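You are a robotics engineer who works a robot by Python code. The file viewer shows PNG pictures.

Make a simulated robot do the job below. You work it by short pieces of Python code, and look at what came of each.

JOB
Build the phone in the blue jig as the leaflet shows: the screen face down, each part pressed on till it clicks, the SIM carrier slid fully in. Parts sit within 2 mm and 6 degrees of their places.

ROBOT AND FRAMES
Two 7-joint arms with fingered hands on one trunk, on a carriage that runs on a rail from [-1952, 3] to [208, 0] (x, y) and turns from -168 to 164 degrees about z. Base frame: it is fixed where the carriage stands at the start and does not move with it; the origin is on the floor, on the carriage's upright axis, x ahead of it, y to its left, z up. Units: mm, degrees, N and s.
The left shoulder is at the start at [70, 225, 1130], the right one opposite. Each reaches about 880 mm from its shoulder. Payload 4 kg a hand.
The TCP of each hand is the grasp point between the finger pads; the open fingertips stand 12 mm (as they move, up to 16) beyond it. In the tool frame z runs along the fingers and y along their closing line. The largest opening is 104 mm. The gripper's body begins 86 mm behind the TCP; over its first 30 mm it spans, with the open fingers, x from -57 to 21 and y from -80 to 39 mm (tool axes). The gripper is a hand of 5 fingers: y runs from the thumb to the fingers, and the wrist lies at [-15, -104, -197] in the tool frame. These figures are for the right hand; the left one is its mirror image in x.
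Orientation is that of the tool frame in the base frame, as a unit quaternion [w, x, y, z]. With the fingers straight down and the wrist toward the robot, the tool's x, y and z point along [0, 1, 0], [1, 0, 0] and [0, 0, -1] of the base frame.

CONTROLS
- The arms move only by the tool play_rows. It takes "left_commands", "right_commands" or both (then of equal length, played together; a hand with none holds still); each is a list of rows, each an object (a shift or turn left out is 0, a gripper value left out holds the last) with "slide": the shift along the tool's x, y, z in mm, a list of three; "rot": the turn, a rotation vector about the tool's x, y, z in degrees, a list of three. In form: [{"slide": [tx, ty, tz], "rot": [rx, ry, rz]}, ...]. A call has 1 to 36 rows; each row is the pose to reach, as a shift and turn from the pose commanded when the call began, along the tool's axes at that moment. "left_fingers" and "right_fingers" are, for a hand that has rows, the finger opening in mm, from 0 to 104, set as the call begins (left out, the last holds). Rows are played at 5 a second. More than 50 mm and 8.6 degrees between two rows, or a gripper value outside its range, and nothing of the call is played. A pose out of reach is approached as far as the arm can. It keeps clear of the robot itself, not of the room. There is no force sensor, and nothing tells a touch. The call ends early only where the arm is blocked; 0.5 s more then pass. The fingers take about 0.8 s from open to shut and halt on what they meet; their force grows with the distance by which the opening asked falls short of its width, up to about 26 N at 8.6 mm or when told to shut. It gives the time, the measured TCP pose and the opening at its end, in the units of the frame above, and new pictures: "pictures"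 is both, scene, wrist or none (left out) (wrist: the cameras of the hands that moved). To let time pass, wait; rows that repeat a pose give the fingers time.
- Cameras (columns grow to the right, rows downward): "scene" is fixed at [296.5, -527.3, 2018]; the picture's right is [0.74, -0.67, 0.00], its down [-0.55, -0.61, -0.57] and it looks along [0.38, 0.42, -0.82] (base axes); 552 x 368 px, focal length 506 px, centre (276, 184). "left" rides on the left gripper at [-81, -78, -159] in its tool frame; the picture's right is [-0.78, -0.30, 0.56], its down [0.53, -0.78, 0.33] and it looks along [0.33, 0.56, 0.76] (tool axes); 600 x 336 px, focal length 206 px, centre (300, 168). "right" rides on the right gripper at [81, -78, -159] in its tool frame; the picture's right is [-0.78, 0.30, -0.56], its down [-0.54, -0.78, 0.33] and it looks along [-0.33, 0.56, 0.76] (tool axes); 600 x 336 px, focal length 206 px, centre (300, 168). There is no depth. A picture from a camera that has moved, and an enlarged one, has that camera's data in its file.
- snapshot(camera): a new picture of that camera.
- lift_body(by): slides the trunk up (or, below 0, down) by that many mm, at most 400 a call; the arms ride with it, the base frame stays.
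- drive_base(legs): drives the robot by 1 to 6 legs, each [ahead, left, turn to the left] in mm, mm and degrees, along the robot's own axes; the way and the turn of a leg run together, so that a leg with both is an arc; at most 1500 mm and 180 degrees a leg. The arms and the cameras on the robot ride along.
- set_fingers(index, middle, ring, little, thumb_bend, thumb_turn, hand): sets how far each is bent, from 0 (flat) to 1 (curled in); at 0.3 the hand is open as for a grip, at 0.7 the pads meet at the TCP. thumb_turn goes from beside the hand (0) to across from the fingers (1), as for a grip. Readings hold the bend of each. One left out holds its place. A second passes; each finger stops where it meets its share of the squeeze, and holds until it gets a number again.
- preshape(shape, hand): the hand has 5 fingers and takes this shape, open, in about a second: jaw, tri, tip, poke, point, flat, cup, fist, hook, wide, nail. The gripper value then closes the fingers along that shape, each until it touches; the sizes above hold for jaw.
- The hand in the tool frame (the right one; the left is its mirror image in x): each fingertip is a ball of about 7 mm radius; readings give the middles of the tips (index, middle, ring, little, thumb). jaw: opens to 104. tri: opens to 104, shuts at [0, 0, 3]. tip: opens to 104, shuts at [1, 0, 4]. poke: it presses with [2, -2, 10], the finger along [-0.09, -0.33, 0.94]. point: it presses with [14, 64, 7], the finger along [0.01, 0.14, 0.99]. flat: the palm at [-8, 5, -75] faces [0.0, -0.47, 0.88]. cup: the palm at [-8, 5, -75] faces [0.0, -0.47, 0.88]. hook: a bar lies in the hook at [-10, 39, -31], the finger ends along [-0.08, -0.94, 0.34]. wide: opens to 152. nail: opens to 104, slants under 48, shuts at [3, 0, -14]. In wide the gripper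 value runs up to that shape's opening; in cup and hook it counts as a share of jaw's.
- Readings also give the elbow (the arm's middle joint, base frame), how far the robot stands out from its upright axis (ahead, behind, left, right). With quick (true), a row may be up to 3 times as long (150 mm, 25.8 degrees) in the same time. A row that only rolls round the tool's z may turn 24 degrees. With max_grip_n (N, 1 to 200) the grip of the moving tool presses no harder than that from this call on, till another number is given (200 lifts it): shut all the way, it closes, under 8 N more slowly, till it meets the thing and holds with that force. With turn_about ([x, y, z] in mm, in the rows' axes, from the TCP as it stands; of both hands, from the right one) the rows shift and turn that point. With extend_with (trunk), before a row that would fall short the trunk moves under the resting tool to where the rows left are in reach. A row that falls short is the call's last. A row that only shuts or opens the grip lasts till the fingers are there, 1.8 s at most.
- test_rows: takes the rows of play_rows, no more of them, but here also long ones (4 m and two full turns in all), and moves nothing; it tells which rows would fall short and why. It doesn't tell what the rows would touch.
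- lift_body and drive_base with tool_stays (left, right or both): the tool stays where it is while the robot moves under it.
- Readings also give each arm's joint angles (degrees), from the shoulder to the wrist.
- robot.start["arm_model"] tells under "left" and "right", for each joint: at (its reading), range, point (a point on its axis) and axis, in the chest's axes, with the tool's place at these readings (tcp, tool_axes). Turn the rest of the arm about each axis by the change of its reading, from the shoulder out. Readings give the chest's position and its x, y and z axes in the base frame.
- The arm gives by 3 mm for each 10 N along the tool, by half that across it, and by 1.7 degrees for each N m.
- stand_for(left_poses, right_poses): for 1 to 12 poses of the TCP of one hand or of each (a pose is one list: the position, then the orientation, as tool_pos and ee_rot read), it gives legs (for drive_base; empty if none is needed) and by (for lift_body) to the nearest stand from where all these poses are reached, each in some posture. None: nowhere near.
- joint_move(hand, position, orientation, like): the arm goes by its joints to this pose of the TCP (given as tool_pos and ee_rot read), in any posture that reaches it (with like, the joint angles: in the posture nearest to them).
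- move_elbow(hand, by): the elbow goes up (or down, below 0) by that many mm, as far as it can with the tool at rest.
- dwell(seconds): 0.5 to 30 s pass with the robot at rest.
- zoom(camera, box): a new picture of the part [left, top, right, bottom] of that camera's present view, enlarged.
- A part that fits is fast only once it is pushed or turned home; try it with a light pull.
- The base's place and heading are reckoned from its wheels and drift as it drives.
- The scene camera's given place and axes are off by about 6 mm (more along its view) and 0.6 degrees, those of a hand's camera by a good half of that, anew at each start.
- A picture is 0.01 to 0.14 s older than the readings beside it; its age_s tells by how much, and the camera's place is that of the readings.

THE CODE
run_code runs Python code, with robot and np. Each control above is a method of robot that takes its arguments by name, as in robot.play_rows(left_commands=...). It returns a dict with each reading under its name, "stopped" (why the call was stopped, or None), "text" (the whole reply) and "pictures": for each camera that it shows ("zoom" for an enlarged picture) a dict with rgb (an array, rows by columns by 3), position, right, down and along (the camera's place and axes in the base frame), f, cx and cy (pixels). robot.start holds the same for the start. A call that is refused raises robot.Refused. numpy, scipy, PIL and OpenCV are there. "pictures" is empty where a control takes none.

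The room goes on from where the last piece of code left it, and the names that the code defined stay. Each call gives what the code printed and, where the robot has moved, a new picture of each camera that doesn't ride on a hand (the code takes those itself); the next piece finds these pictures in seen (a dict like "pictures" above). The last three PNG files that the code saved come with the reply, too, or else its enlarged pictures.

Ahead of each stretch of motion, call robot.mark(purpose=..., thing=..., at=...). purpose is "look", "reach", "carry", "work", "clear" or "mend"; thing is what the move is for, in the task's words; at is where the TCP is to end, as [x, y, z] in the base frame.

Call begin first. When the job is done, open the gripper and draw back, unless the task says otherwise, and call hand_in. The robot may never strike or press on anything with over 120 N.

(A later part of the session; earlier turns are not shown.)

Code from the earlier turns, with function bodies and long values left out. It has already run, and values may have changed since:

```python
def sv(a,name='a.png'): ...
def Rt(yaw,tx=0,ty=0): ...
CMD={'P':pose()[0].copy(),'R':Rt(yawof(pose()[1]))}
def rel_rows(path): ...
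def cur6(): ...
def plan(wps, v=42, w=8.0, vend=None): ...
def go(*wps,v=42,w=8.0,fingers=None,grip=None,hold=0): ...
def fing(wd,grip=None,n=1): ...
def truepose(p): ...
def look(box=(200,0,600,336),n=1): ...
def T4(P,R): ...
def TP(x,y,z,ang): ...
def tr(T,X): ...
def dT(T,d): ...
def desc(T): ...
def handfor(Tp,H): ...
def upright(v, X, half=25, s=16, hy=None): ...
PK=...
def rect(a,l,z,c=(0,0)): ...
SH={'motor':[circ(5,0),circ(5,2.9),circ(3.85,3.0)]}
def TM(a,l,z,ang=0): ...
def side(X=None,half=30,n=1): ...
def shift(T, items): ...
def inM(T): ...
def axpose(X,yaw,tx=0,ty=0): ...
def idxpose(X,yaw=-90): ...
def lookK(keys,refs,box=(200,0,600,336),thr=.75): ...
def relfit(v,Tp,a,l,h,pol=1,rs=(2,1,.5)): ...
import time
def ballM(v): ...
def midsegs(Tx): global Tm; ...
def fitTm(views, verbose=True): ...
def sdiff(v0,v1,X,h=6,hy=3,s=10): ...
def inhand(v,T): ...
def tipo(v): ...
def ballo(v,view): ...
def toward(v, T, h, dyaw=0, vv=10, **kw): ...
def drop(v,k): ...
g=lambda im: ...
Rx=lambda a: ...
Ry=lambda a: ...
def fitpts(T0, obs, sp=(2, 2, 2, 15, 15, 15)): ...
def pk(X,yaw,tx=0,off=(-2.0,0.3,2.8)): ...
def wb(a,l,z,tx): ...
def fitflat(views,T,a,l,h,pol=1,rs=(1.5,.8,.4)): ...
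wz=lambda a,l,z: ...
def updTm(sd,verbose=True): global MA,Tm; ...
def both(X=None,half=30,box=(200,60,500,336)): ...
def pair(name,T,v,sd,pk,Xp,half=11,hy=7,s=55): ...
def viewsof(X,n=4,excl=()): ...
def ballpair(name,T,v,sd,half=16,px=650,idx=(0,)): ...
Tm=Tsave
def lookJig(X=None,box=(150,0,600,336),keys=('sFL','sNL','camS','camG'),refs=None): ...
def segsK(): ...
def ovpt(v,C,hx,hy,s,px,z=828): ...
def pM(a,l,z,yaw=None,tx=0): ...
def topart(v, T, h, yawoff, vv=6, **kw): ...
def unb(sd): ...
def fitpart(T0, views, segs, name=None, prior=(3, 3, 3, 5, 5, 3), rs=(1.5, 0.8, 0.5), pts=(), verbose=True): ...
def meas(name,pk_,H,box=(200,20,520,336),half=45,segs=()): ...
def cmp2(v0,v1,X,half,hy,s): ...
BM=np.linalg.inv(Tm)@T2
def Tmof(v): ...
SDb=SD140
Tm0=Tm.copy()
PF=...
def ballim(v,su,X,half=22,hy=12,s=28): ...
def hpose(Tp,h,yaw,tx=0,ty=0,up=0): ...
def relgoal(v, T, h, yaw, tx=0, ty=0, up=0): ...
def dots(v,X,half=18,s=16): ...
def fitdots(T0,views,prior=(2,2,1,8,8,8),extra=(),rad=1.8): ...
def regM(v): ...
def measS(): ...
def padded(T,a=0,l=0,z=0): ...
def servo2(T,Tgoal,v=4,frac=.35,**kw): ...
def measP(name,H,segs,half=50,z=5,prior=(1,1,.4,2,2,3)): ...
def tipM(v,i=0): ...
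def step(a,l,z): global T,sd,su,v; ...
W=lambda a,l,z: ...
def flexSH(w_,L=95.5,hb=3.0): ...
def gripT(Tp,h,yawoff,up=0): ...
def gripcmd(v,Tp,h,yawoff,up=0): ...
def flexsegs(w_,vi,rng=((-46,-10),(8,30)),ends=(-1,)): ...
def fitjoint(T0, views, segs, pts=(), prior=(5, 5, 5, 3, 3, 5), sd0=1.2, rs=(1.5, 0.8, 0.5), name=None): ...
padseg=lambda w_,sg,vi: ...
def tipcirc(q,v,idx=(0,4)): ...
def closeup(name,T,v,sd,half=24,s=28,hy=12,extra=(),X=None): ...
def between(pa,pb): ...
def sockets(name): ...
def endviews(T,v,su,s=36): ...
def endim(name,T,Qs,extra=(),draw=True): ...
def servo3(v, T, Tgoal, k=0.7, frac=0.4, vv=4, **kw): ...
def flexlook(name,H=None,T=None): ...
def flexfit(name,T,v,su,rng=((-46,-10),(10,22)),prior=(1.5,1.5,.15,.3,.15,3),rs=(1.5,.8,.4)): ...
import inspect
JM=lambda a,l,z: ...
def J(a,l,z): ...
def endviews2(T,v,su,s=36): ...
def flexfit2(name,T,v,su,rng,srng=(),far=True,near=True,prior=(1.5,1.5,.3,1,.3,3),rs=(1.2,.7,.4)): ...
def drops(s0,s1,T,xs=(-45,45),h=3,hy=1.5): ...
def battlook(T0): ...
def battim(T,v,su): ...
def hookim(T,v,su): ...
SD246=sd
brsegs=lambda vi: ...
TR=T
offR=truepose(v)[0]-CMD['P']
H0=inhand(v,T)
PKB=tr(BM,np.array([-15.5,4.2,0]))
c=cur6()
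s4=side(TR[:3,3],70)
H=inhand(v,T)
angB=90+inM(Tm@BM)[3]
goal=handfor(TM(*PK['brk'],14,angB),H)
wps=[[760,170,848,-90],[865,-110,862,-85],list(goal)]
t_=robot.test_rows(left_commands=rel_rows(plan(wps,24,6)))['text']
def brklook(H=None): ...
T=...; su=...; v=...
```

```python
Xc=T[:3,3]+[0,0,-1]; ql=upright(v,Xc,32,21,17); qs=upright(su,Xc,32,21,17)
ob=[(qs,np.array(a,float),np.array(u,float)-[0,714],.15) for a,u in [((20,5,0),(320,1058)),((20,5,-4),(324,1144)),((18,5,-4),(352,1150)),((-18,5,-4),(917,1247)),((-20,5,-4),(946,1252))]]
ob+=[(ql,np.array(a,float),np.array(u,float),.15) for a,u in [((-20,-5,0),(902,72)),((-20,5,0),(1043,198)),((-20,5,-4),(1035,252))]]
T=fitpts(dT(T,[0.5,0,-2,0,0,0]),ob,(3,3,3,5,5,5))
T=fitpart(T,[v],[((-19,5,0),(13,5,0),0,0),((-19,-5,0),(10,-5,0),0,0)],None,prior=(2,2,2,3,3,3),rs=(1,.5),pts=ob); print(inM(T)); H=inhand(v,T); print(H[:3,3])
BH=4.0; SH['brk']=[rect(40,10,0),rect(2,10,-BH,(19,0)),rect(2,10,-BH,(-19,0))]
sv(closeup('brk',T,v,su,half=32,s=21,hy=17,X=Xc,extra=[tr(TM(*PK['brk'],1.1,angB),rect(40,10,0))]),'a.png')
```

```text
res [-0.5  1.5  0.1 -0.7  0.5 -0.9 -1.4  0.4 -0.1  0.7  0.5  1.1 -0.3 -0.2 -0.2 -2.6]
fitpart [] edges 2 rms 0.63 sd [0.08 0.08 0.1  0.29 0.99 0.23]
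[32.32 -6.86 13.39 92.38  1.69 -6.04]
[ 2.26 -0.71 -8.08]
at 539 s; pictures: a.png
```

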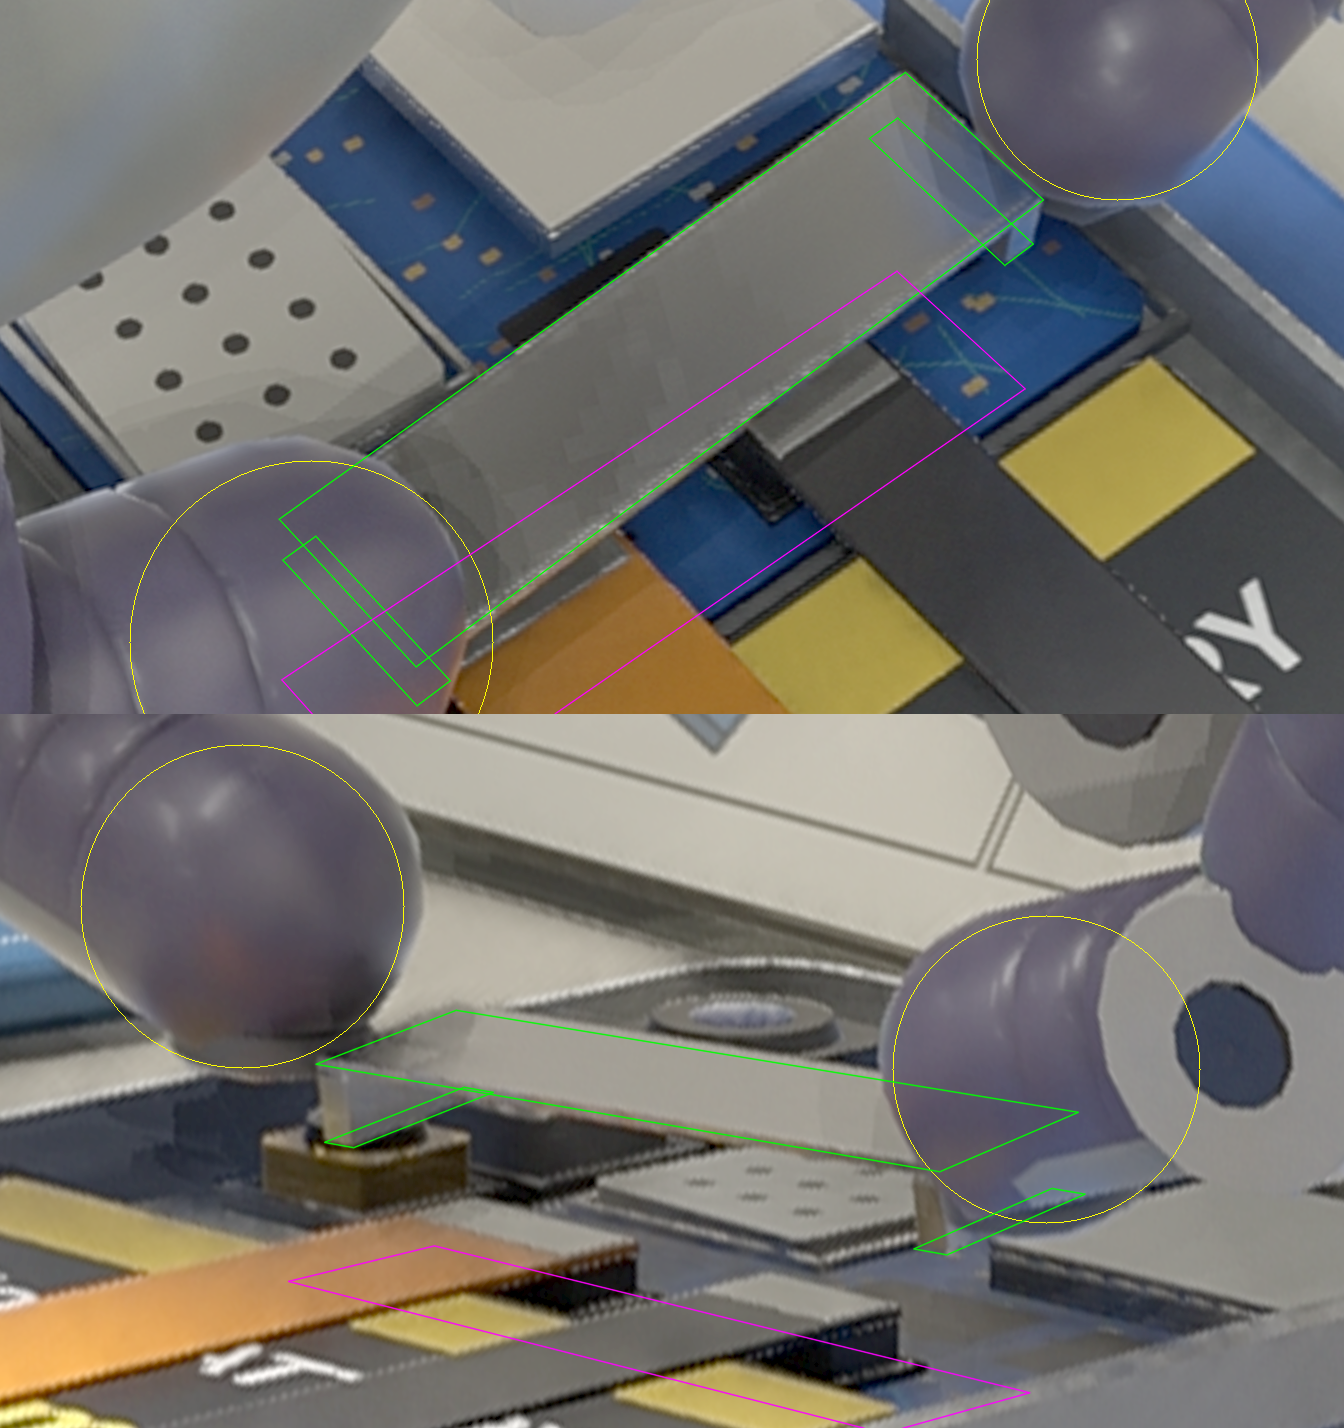

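```python
_src=inspect.getsource(updTm).replace("if len(b)<6: print('updTm: too few'); return","if len(b)<10: print('updTm: too few',len(b)//2); return"); exec(_src)
Tm=Tm0@TP(0.05,0.73,0,0.01); MA=desc(Tm)[3]; regM(v)
ql=upright(v,Xc,32,21,17)
T=fitpart(T,[v],[((-19,5,0),(13,5,0),0,0),((-19,-5,0),(10,-5,0),0,0),((-20,-4,0),(-20,-1,0),0,0)],None,prior=(2,2,2,3,3,3),rs=(1,.5),pts=ob[:5]); print(inM(T)); H=inhand(v,T)
MOFF=np.array([-0.6,0.9,0.2])
servo3(v,T,TM(*PK['brk'],6.7,angB),k=.85,vv=2.5,hold=1)
v,sd,su,T=brklook(H); V252=v; SD252=sd; print(v['w'],inM(T))
BSEG=[((-19,5,0),(13,5,0),0,0),((-19,-5,0),(10,-5,0),0,0),((-20,-4,0),(-20,-1,0),0,0),((-12,5,0),(17,5,0),0,1),((-12,-5,0),(15,-5,0),0,1),((20,5,-.6),(20,5,-3),0,1)]
T=fitpart(T,[v,su],BSEG,None,prior=(2,2,1,3,3,3),rs=(1,.5)); print(inM(T))
sv(closeup('brk',T,v,su,half=32,s=21,hy=17,X=T[:3,3]+[0,0,-1],extra=[tr(TM(*PK['brk'],1.1,angB),rect(40,10,0))]),'a.png')
```

```text
regM pts 22 inl 155 dp [-0.18  0.74  0.16  0.   -0.03 -0.08] true [ 916.92 -229.46  854.76] -cmd [0.29 0.36 1.06]
fitpart [] edges 3 rms 0.47 sd [0.07 0.09 0.09 0.32 1.09 0.23]
[32.12 -6.93 13.55 92.83  1.79 -8.35]
t 540.3 at [ 916.5 -227.8  847.8] err [ 1.43  0.91 -0.17] rot err [-0.12 -0.09 -0.  ] w 34.0
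side reg 6 [-0.65 -0.21 -0.47 -0.05  0.12 -0.11]
updTm: too few 3
regM pts 21 inl 136 dp [ 1.71  1.54 -1.34 -0.07 -0.22 -0.14] true [ 914.92 -226.87  848.04] -cmd [-0.14  1.84  0.07]
34.0 [31.69 -4.42  6.46 90.25 -0.13 -0.32]
fitpart [] edges 6 rms 0.46 sd [0.04 0.12 0.04 0.28 0.39 0.32]
[30.92 -6.06  7.22 91.63 -1.5  -2.16]
at 540 s; pictures: scene, a.png
```

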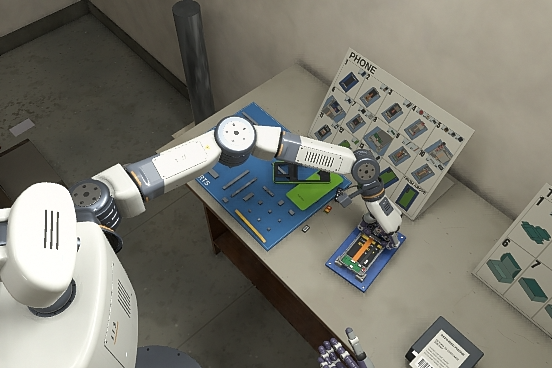

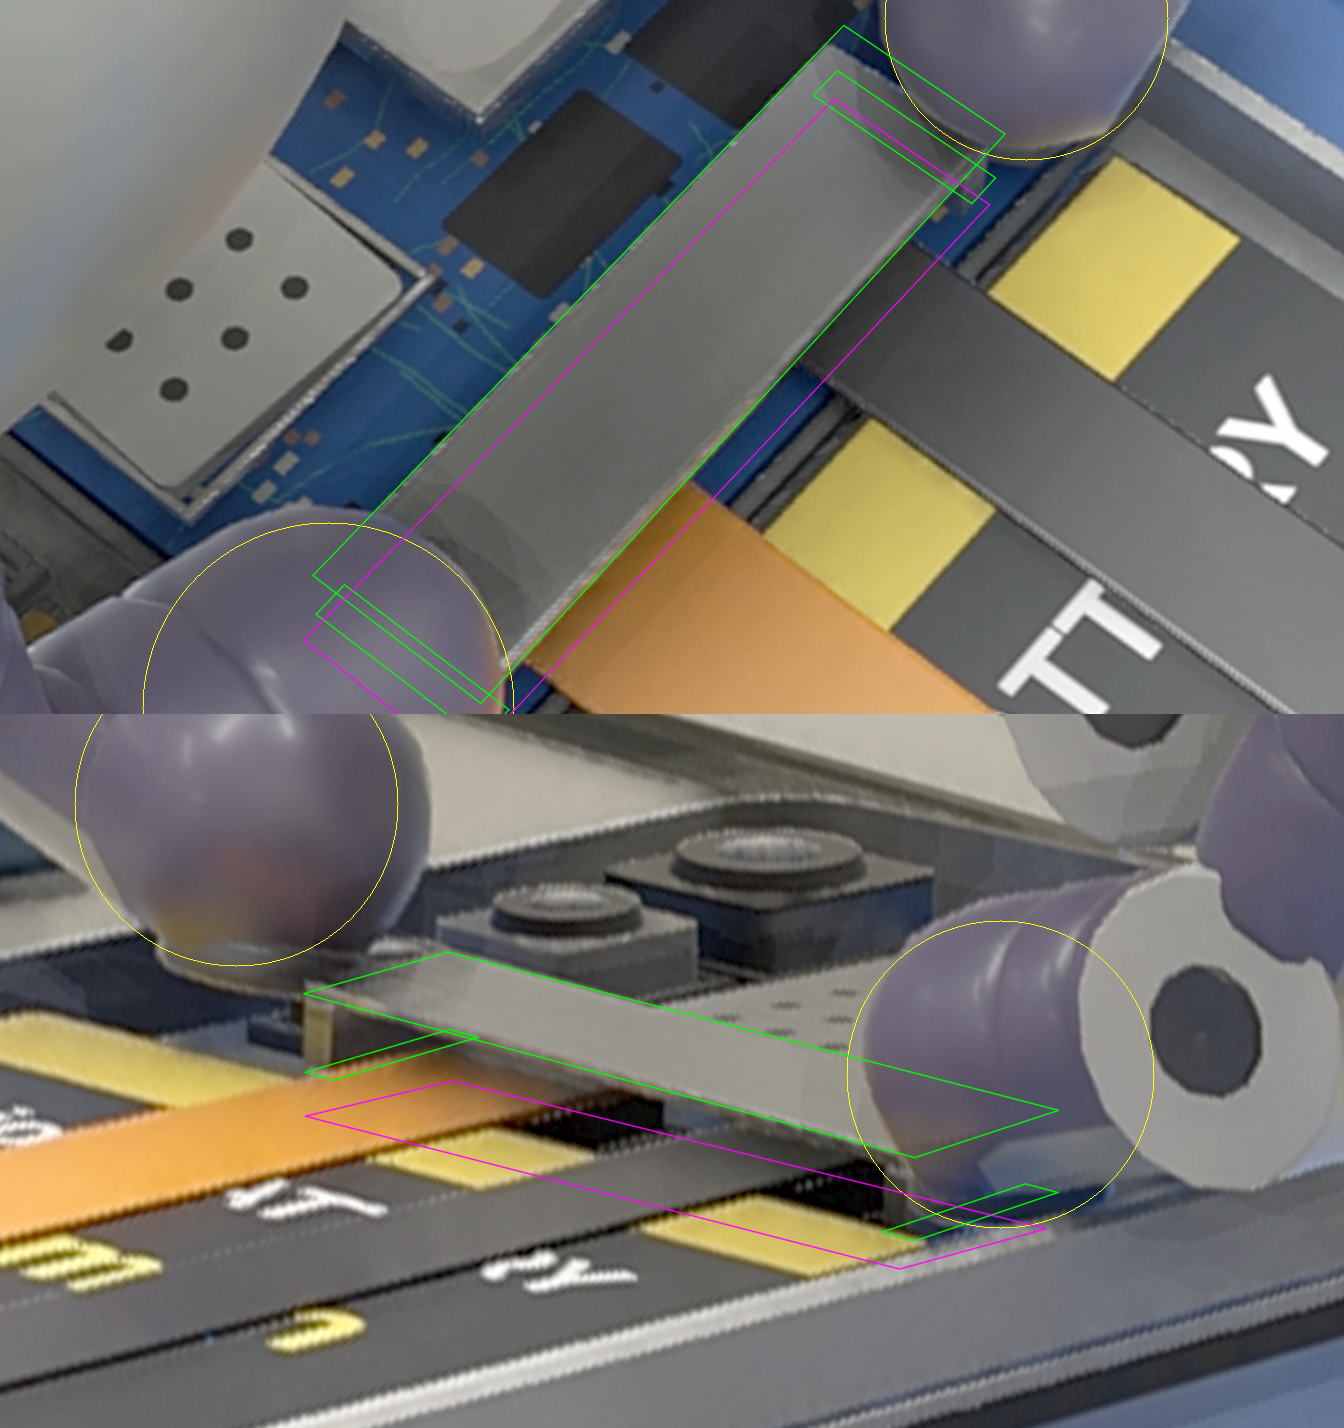

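```python
T=fitpart(Tm@TP(31.3,-4.95,7.3,91)@T4([0,0,0],Ry(-1.5)),[v,su],BSEG,None,prior=(2,2,1,3,3,3),rs=(.7,.4)); print(inM(T))
m=inM(T); c=cur6(); w1=c+JM(0,0,-0.9)
go(list(w1),v=1.5,grip=4)
robot.mark(purpose='clear',thing='metal bracket',at=list(CMD['P']))
fing(43,4,n=3)
v,sd,su,_=brklook(); V253=v; SD253=sd; print(v['w'])
T=fitpart(TM(m[0],m[1],6.3,91),[v,su],BSEG,None,prior=(2,2,.5,1,1,3),rs=(1.5,.7,.4)); print(inM(T))
sv(closeup('brk',T,v,su,half=32,s=21,hy=17,X=T[:3,3]+[0,0,-1],extra=[tr(TM(*PK['brk'],1.1,angB),rect(40,10,0))]),'a.png')
```

```text
fitpart [] edges 5 rms 0.40 sd [0.06 0.11 0.05 0.3  0.41 0.33]
[30.9  -4.94  7.24 91.78 -1.74 -1.91]
t 540.9 at [ 916.5 -227.7  847.4] err [1.44 1.01 0.33] rot err [-0.23 -0.1   0.01] w 33.9
w 42.5 [[-2.2, 27.7, -14.3], [8.9, -3.6, -58.0], [25.0, -4.8, -65.1], [38.7, -4.3, -70.3], [-1.5, -29.7, -14.9]] [ 0.34  2.91 -0.17]
side reg 6 [-0.81  0.11  0.16 -0.08  0.1  -0.1 ]
updTm: too few 3
regM pts 21 inl 122 dp [-0.88  0.73  0.14 -0.05 -0.17 -0.15] true [ 914.52 -225.07  847.04] -cmd [-0.54  3.64 -0.03]
42.5
fitpart [] edges 5 rms 0.36 sd [0.06 0.11 0.04 0.28 0.35 0.31]
[31.08 -4.82  7.09 90.67  0.15 -1.76]
at 542 s; pictures: scene, a.png
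```

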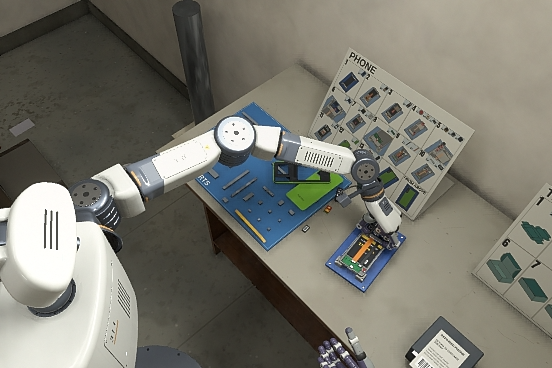

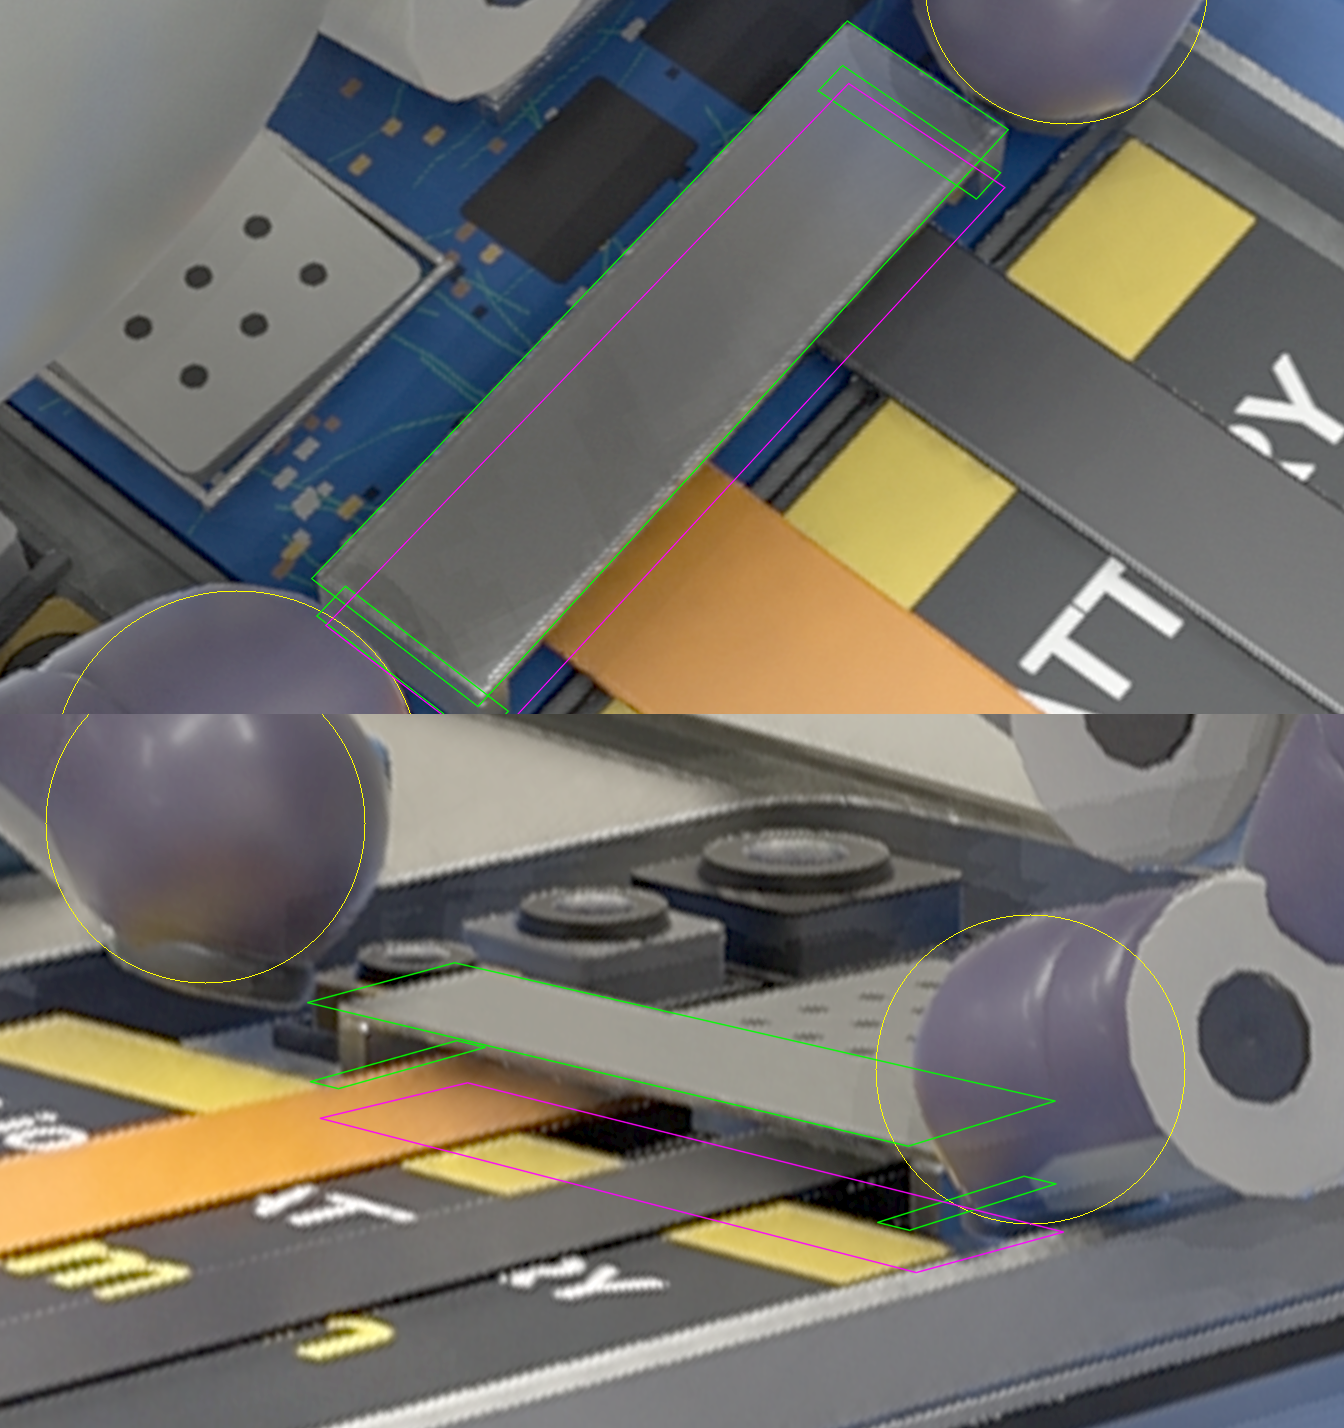

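```python
for p in PF+[(-60,-15,4),(-60,4,4),(-44,-24,3.8),(-62,-29,3)]:
    r=sdiff(SD246,sd,tr(Tm,p),4.5,2.5)
    if r is not None and r[2]>.88: print(p,r)
print(sd['rgb'].shape,SD246['rgb'].shape)
```

```text
(49, -37, 4) [1.31 0.03 0.91]
(-81, 6, 3.5) [1.04 0.02 0.94]
(-81, -6, 3.5) [1.12 0.07 0.98]
(-62, -31, 4) [1.11 0.02 0.99]
(-30, 0, 0) [-0.77  0.4   0.96]
(-52, 32, 1) [ 1.07 -0.02  0.94]
(22, 31, 1) [ 1.14 -0.01  0.92]
(22, -22, 1) [1.12 0.04 0.95]
(70, 31, 1) [ 1.15 -0.    0.92]
(31.3, -15, 1.7) [ 0.77 -0.03  0.94]
(69, 25.7, 6) [ 1.08 -0.1   0.93]
(-81, -7, 5) [1.11 0.06 0.97]
(-80, -33, 4) [0.97 0.03 0.99]
(-60, -15, 4) [1.21 0.06 0.99]
(-60, 4, 4) [1.15 0.09 0.98]
(-44, -24, 3.8) [1.13 0.02 0.99]
(-62, -29, 3) [1.11 0.02 0.99]
(864, 1320, 3) (1014, 1320, 3)
at 542 s; pictures: none, as the robot has not moved
```

```python
Tm0_old,SDb_old,PF_old=Tm0,SDb,list(PF)
Tm0=Tm0@TP(0.05,0.73,0,0.01); SDb=SD246
PF=[p for p in PF if p not in[(-30,0,0),(31.3,-15,1.7)]]+[(-60,-15,4),(-60,4,4),(-44,-24,3.8),(-62,-29,3)]
_src=_src.replace('r[2]<.93','r[2]<.91'); exec(_src)
updTm(sd); regM(v)
T=fitpart(TM(31.2,-5.0,6.5,90.6),[v,su],BSEG+[((20,-4,0),(20,4,0),0,0)],None,prior=(2,2,.5,1,1,3),rs=(1.5,.7,.4)); print(inM(T),[tipM(v,i) for i in(0,4)])
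sv(closeup('brk',T,v,su,half=32,s=21,hy=17,X=T[:3,3]+[0,0,-1],extra=[tr(TM(*PK['brk'],1.1,angB),rect(40,10,0))]),'a.png')
```

```text
phone shift [ 0.84 -0.75 -0.01] n 15 rms 0.06
regM pts 22 inl 126 dp [ 0.    0.18  0.3  -0.04  0.11 -0.11] true [ 915.4  -225.62  847.2 ] -cmd [0.34 3.09 0.13]
fitpart [] edges 7 rms 0.39 sd [0.04 0.04 0.04 0.18 0.33 0.19]
[31.28 -5.17  6.71 90.9  -0.22 -1.53] [array([ 27.83, -30.99,  11.55]), array([29.34, 26.35, 13.68])]
at 542 s; pictures: a.png
```

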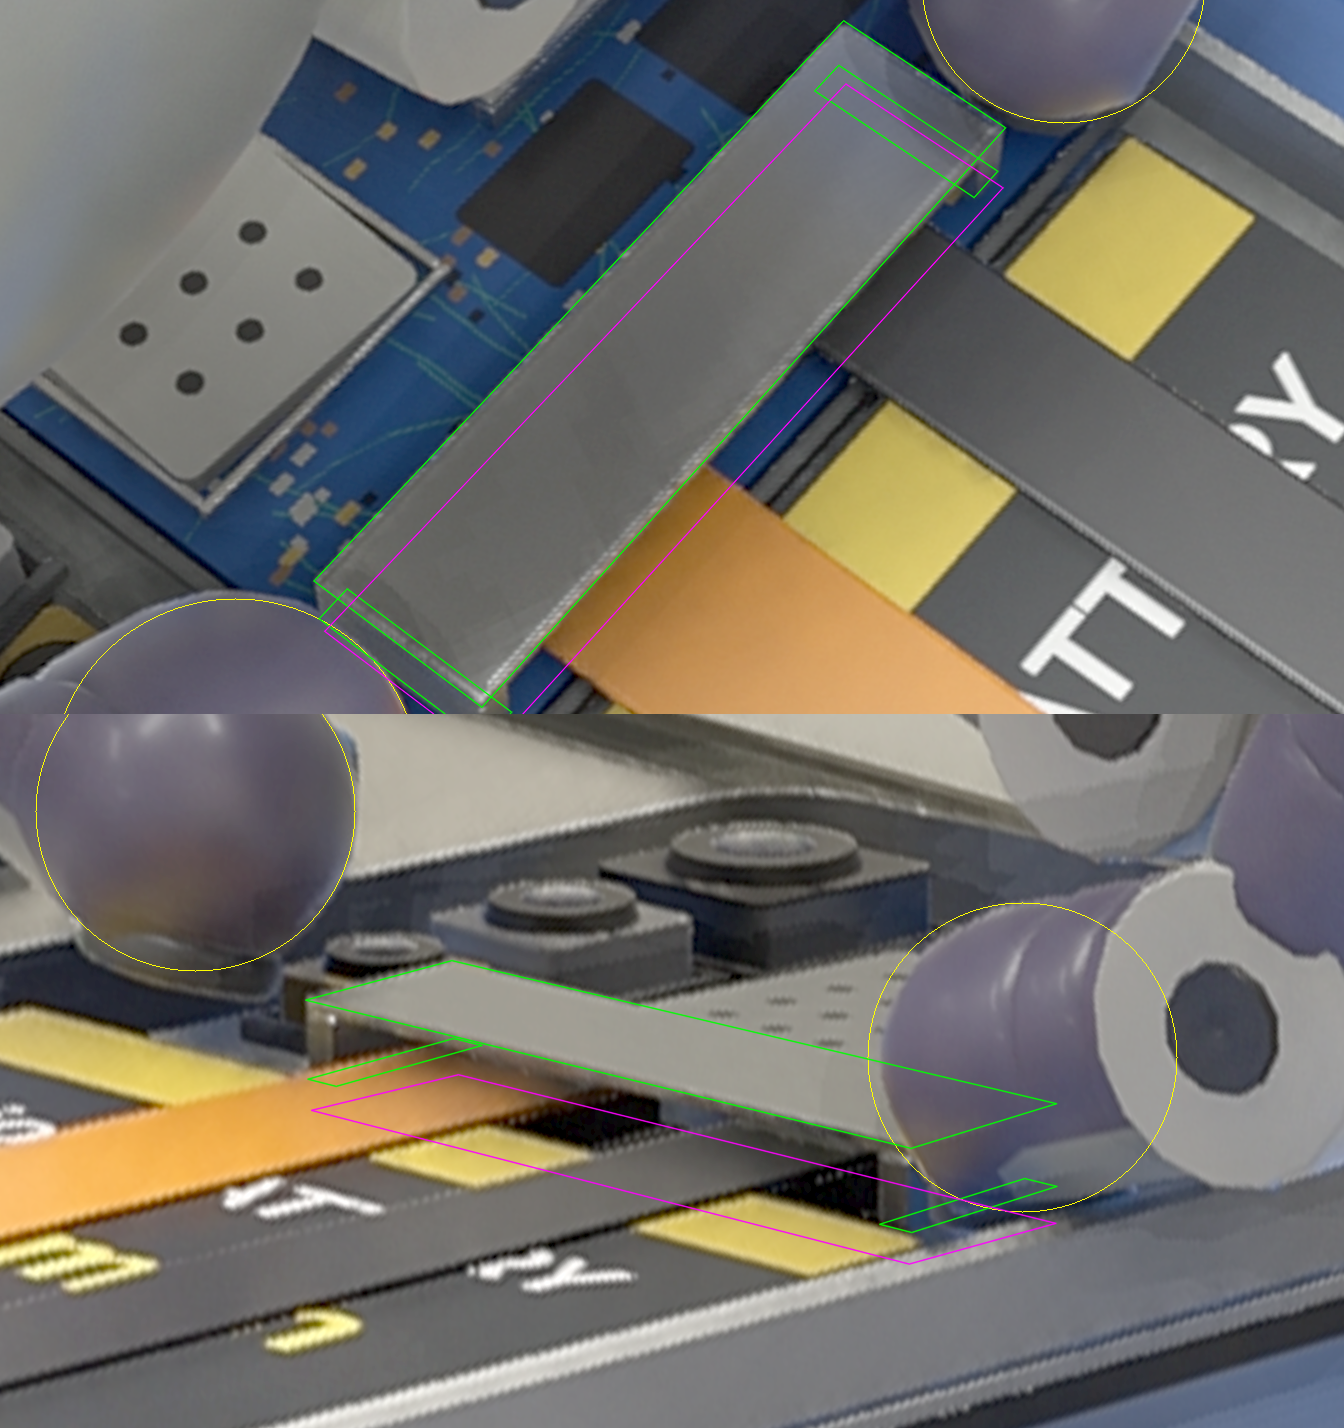

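```python
T253=T; SD253=sd
c=cur6(); w0=c+JM(0,0.8,5)
def nailat(a,l,z,yaw,off=(-3.5,-1.5,-7.0)): return np.r_[TM(a,l,z)[:3,3]-Rt(yaw)@np.array(off)-MOFF,yaw,0,0]
g_=nailat(31.3,-5.3,6.7+2.8,-77); w1=(w0+g_)/2; w1[2]=g_[2]+3
robot.mark(purpose='work',thing='metal bracket',at=list(g_[:3]))
go(list(w0),v=2.5); go(list(w1),list(g_),v=2,w=2.5,fingers=0,grip=5,hold=2)
v,sd,su,_=brklook(); V254=v; SD254=sd; print(v['w'],[tipM(v,i) for i in(0,4)])
print([sdiff(SD253,sd,tr(T253,np.array(p,float)),3,1.5) for p in((19,5,0),(-17,5,-1))])
sv(closeup('brk',T253,v,su,half=32,s=21,hy=17,X=T[:3,3]+[0,0,2]),'a.png')
```

```text
t 543.8 at [ 914.4 -227.4  851.9] err [-0.56  0.52 -0.17] rot err [-0.12  0.03 -0.  ] w 43.2
t 546.2 at [ 924.  -227.7  851.5] err [ 0.88  1.42 -0.12] rot err [ 0.   -0.    0.21] w 5.5
side reg 7 [-0.65 -0.23 -0.13 -0.06  0.11 -0.09]
phone shift [ 0.81 -0.79 -0.  ] n 11 rms 0.04
regM pts 21 inl 145 dp [-0.73  1.39  0.55 -0.09  0.11 -0.12] true [ 923.27 -226.31  852.05] -cmd [0.16 2.81 0.43]
5.5 [array([33.04, -9.25, 15.74]), array([32.94, 13.02, 17.43])]
[array([-0.21,  0.14,  0.9 ]), array([-0.08, -0.07,  0.93])]
at 546 s; pictures: scene, a.png
```

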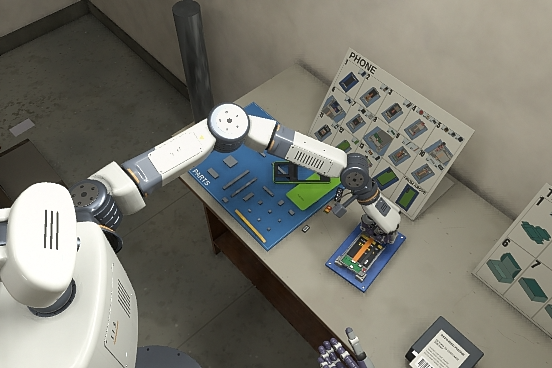

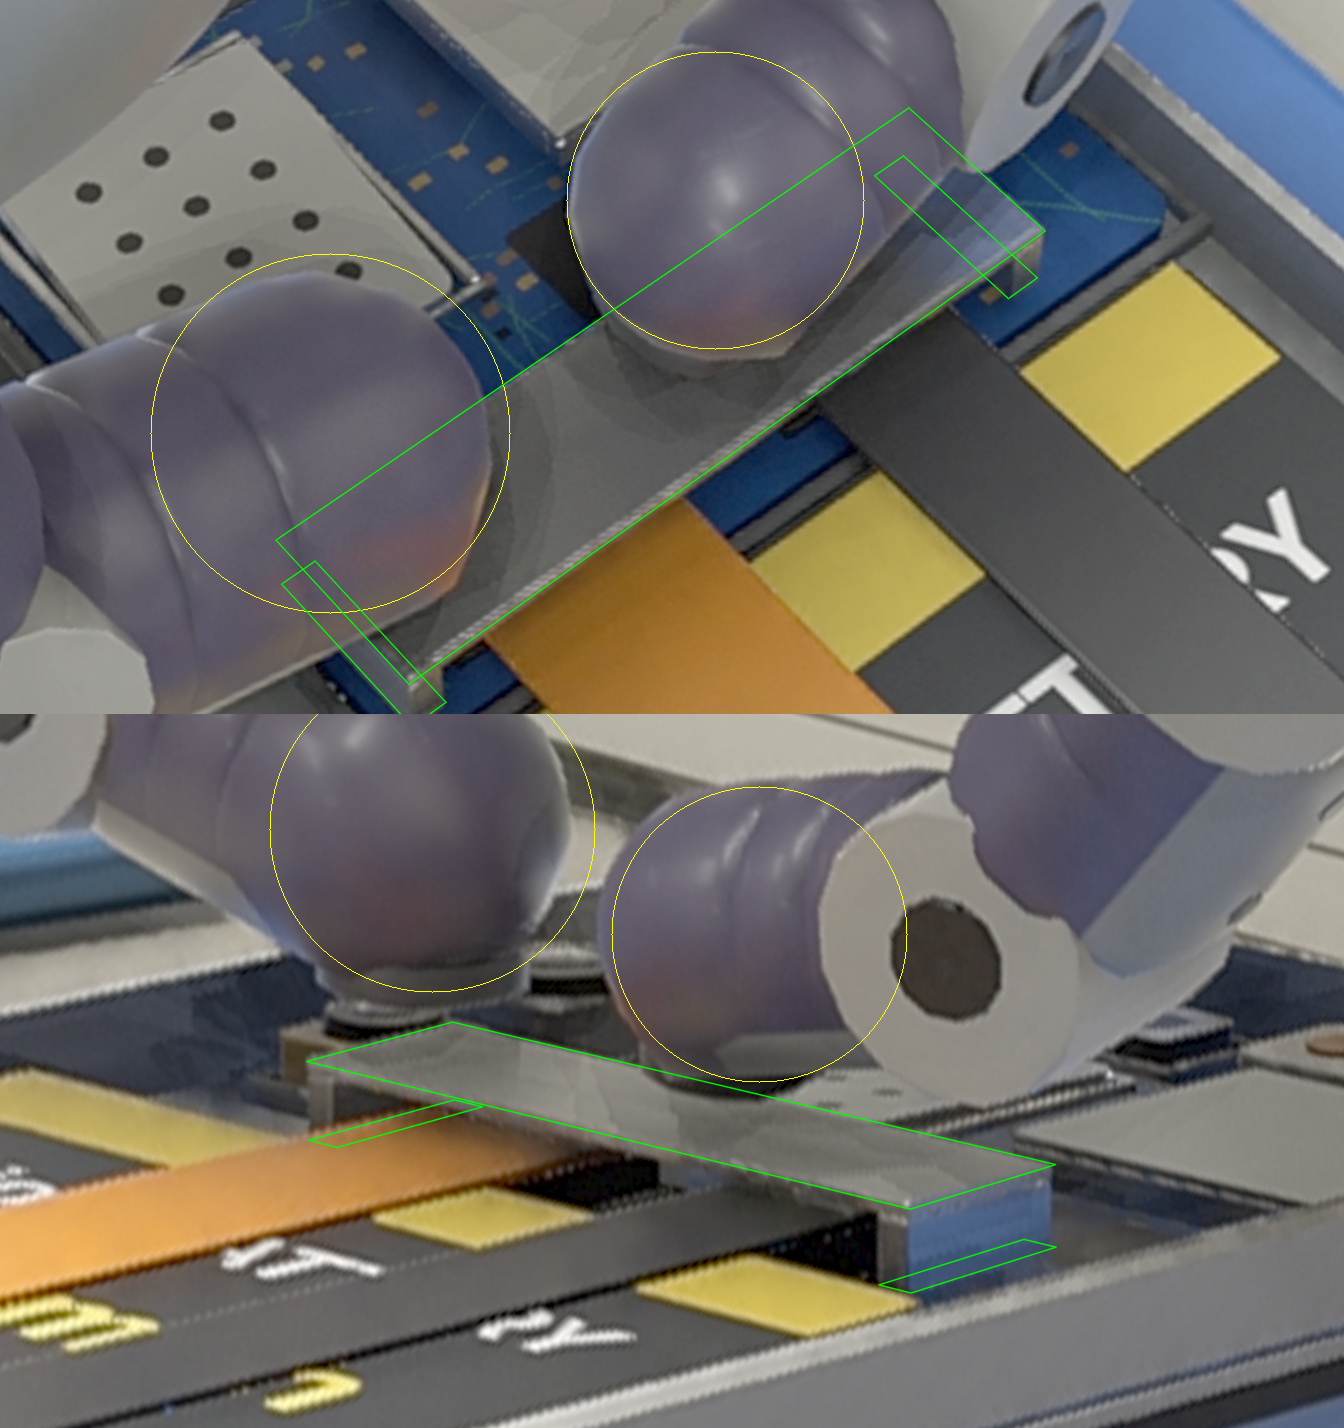

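```python
print(v['tips'][[0,4]])
c=cur6(); w1=c+JM(-1.5,-2.2,0.6)
go(list(w1),v=1,fingers=12,grip=26,hold=2)
v,sd,su,_=brklook(); V255=v; SD255=sd; print(v['w'],v['tips'][[0,4]],[tipM(v,i) for i in(0,4)])
print([sdiff(SD253,sd,tr(T253,np.array(p,float)),3,1.5) for p in((19,5,0),(-17,5,-1))])
sv(closeup('brk',T253,v,su,half=32,s=21,hy=17,X=T[:3,3]+[0,0,2]),'a.png')
```

```text
[[ -3.3   4.3 -13. ]
 [ -1.6 -17.9 -14.7]]
t 547.7 at [ 920.6 -229.5  852.1] err [-1.36  2.02 -0.12] rot err [-0.1  -0.13  0.1 ] w 11.4
side reg 6 [-0.66 -0.34 -0.13 -0.05  0.11 -0.09]
phone shift [ 0.82 -0.76  0.01] n 11 rms 0.04
regM pts 19 inl 135 dp [ 0.96 -0.36  0.93 -0.08  0.11 -0.04] true [ 921.56 -229.86  853.03] -cmd [-0.4   1.66  0.8 ]
11.4 [[ -3.   13.8 -12.9]
 [ -2.1 -14.3 -14.4]] [array([ 31.84, -21.96,  16.64]), array([30.48,  6.13, 18.07])]
[array([-0.13,  0.04,  0.91]), array([-0.14, -0.06,  0.92])]
at 548 s; pictures: scene, a.png
```

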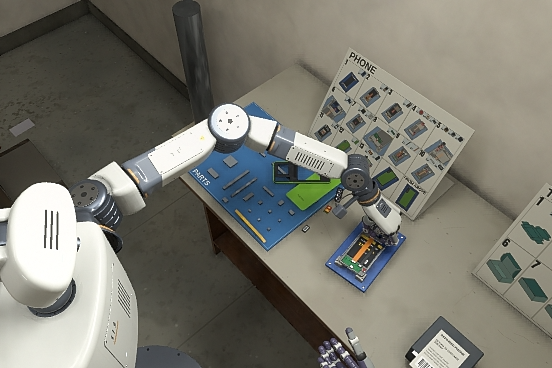

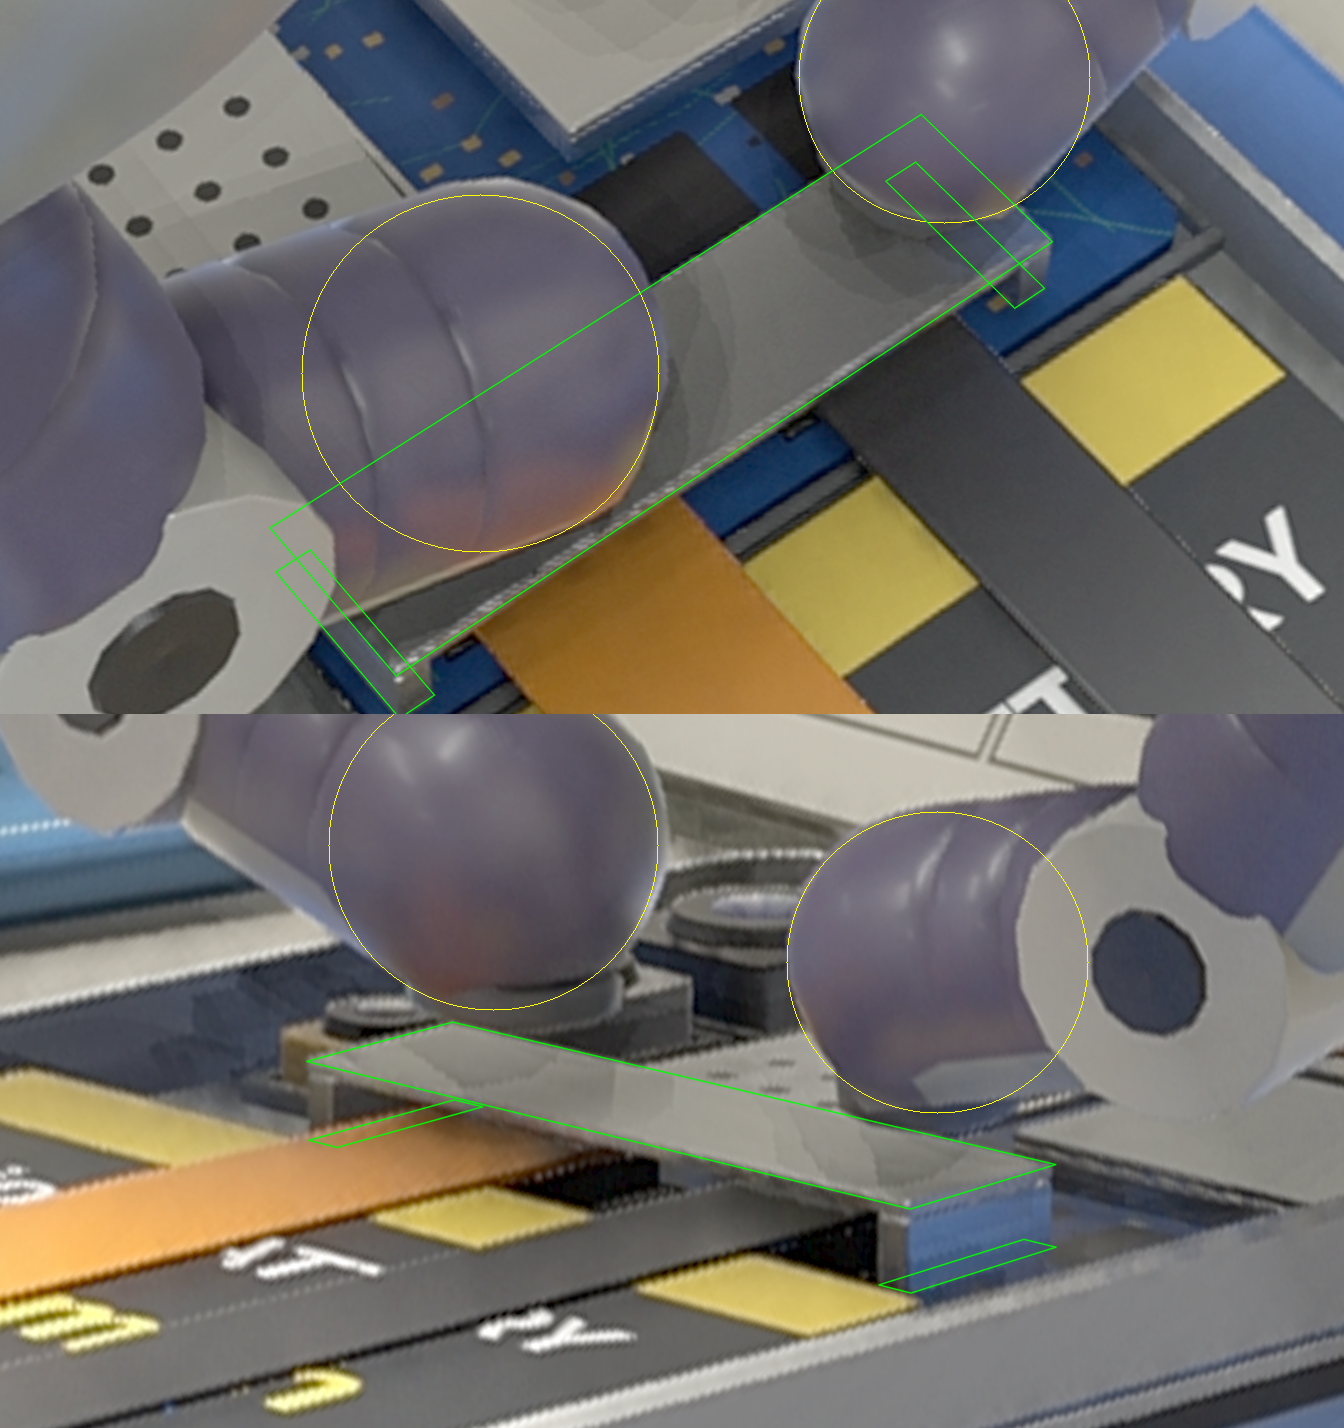

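```python
c=cur6(); w1=c+JM(0,2.6,-1.0); w1[4]=-1.6; w2=w1+JM(0,0,-2.5); w3=w2+JM(0,0,-5.5)
go(list(w1),list(w2),v=1.2); go(list(w3),v=2,hold=1)
v,sd,su,_=brklook(); V256=v; SD256=sd; print(v['w'],[tipM(v,i) for i in(0,4)])
print([sdiff(SD255,sd,tr(T253,np.array(p,float)),3,1.2) for p in((19,5,0),(-19,5,-1))])
T=fitpart(TM(31.2,-5.2,5.5,90.9),[v,su],[((-19,5,0),(19,5,0),0,0),((-20,1,0),(-20,4.5,0),0,0),((-18,5,0),(17,5,0),0,1),((20,5,-.6),(20,5,-2),0,1),((-20,5,-.6),(-20,5,-3),0,1)],None,prior=(2,2,.5,.5,.5,3),rs=(1.2,.7,.4)); print(inM(T))
sv(closeup('brk',T,v,su,half=32,s=21,hy=17,X=T253[:3,3]+[0,0,2]),'a.png')
```

```text
t 549.2 at [ 922.7 -228.3  849.9] err [1.13 0.65 1.18] rot err [0.08 0.19 0.21] w 11.4
t 550.5 at [ 921.3 -228.1  847.2] err [-0.26  0.85  3.98] rot err [-0.02  0.07  0.21] w 12.6
side reg 7 [-1.54  0.02  0.31 -0.07  0.06 -0.11]
phone shift [ 0.87 -0.77 -0.06] n 11 rms 0.04
regM pts 19 inl 123 dp [ 0.55 -0.13  0.06 -0.06 -0.06 -0.17] true [ 921.85 -228.23  847.26] -cmd [0.29 0.73 4.04]
12.6 [array([ 31.97, -19.3 ,  11.91]), array([30.94,  8.11, 11.93])]
[array([-1.75, -1.48,  0.79]), array([0.2 , 0.99, 0.89])]
fitpart [] edges 4 rms 0.49 sd [0.08 0.1  0.09 0.3  0.49 0.31]
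[31.12 -5.52  5.5  90.86 -0.43 -0.06]
at 550 s; pictures: scene, a.png
```

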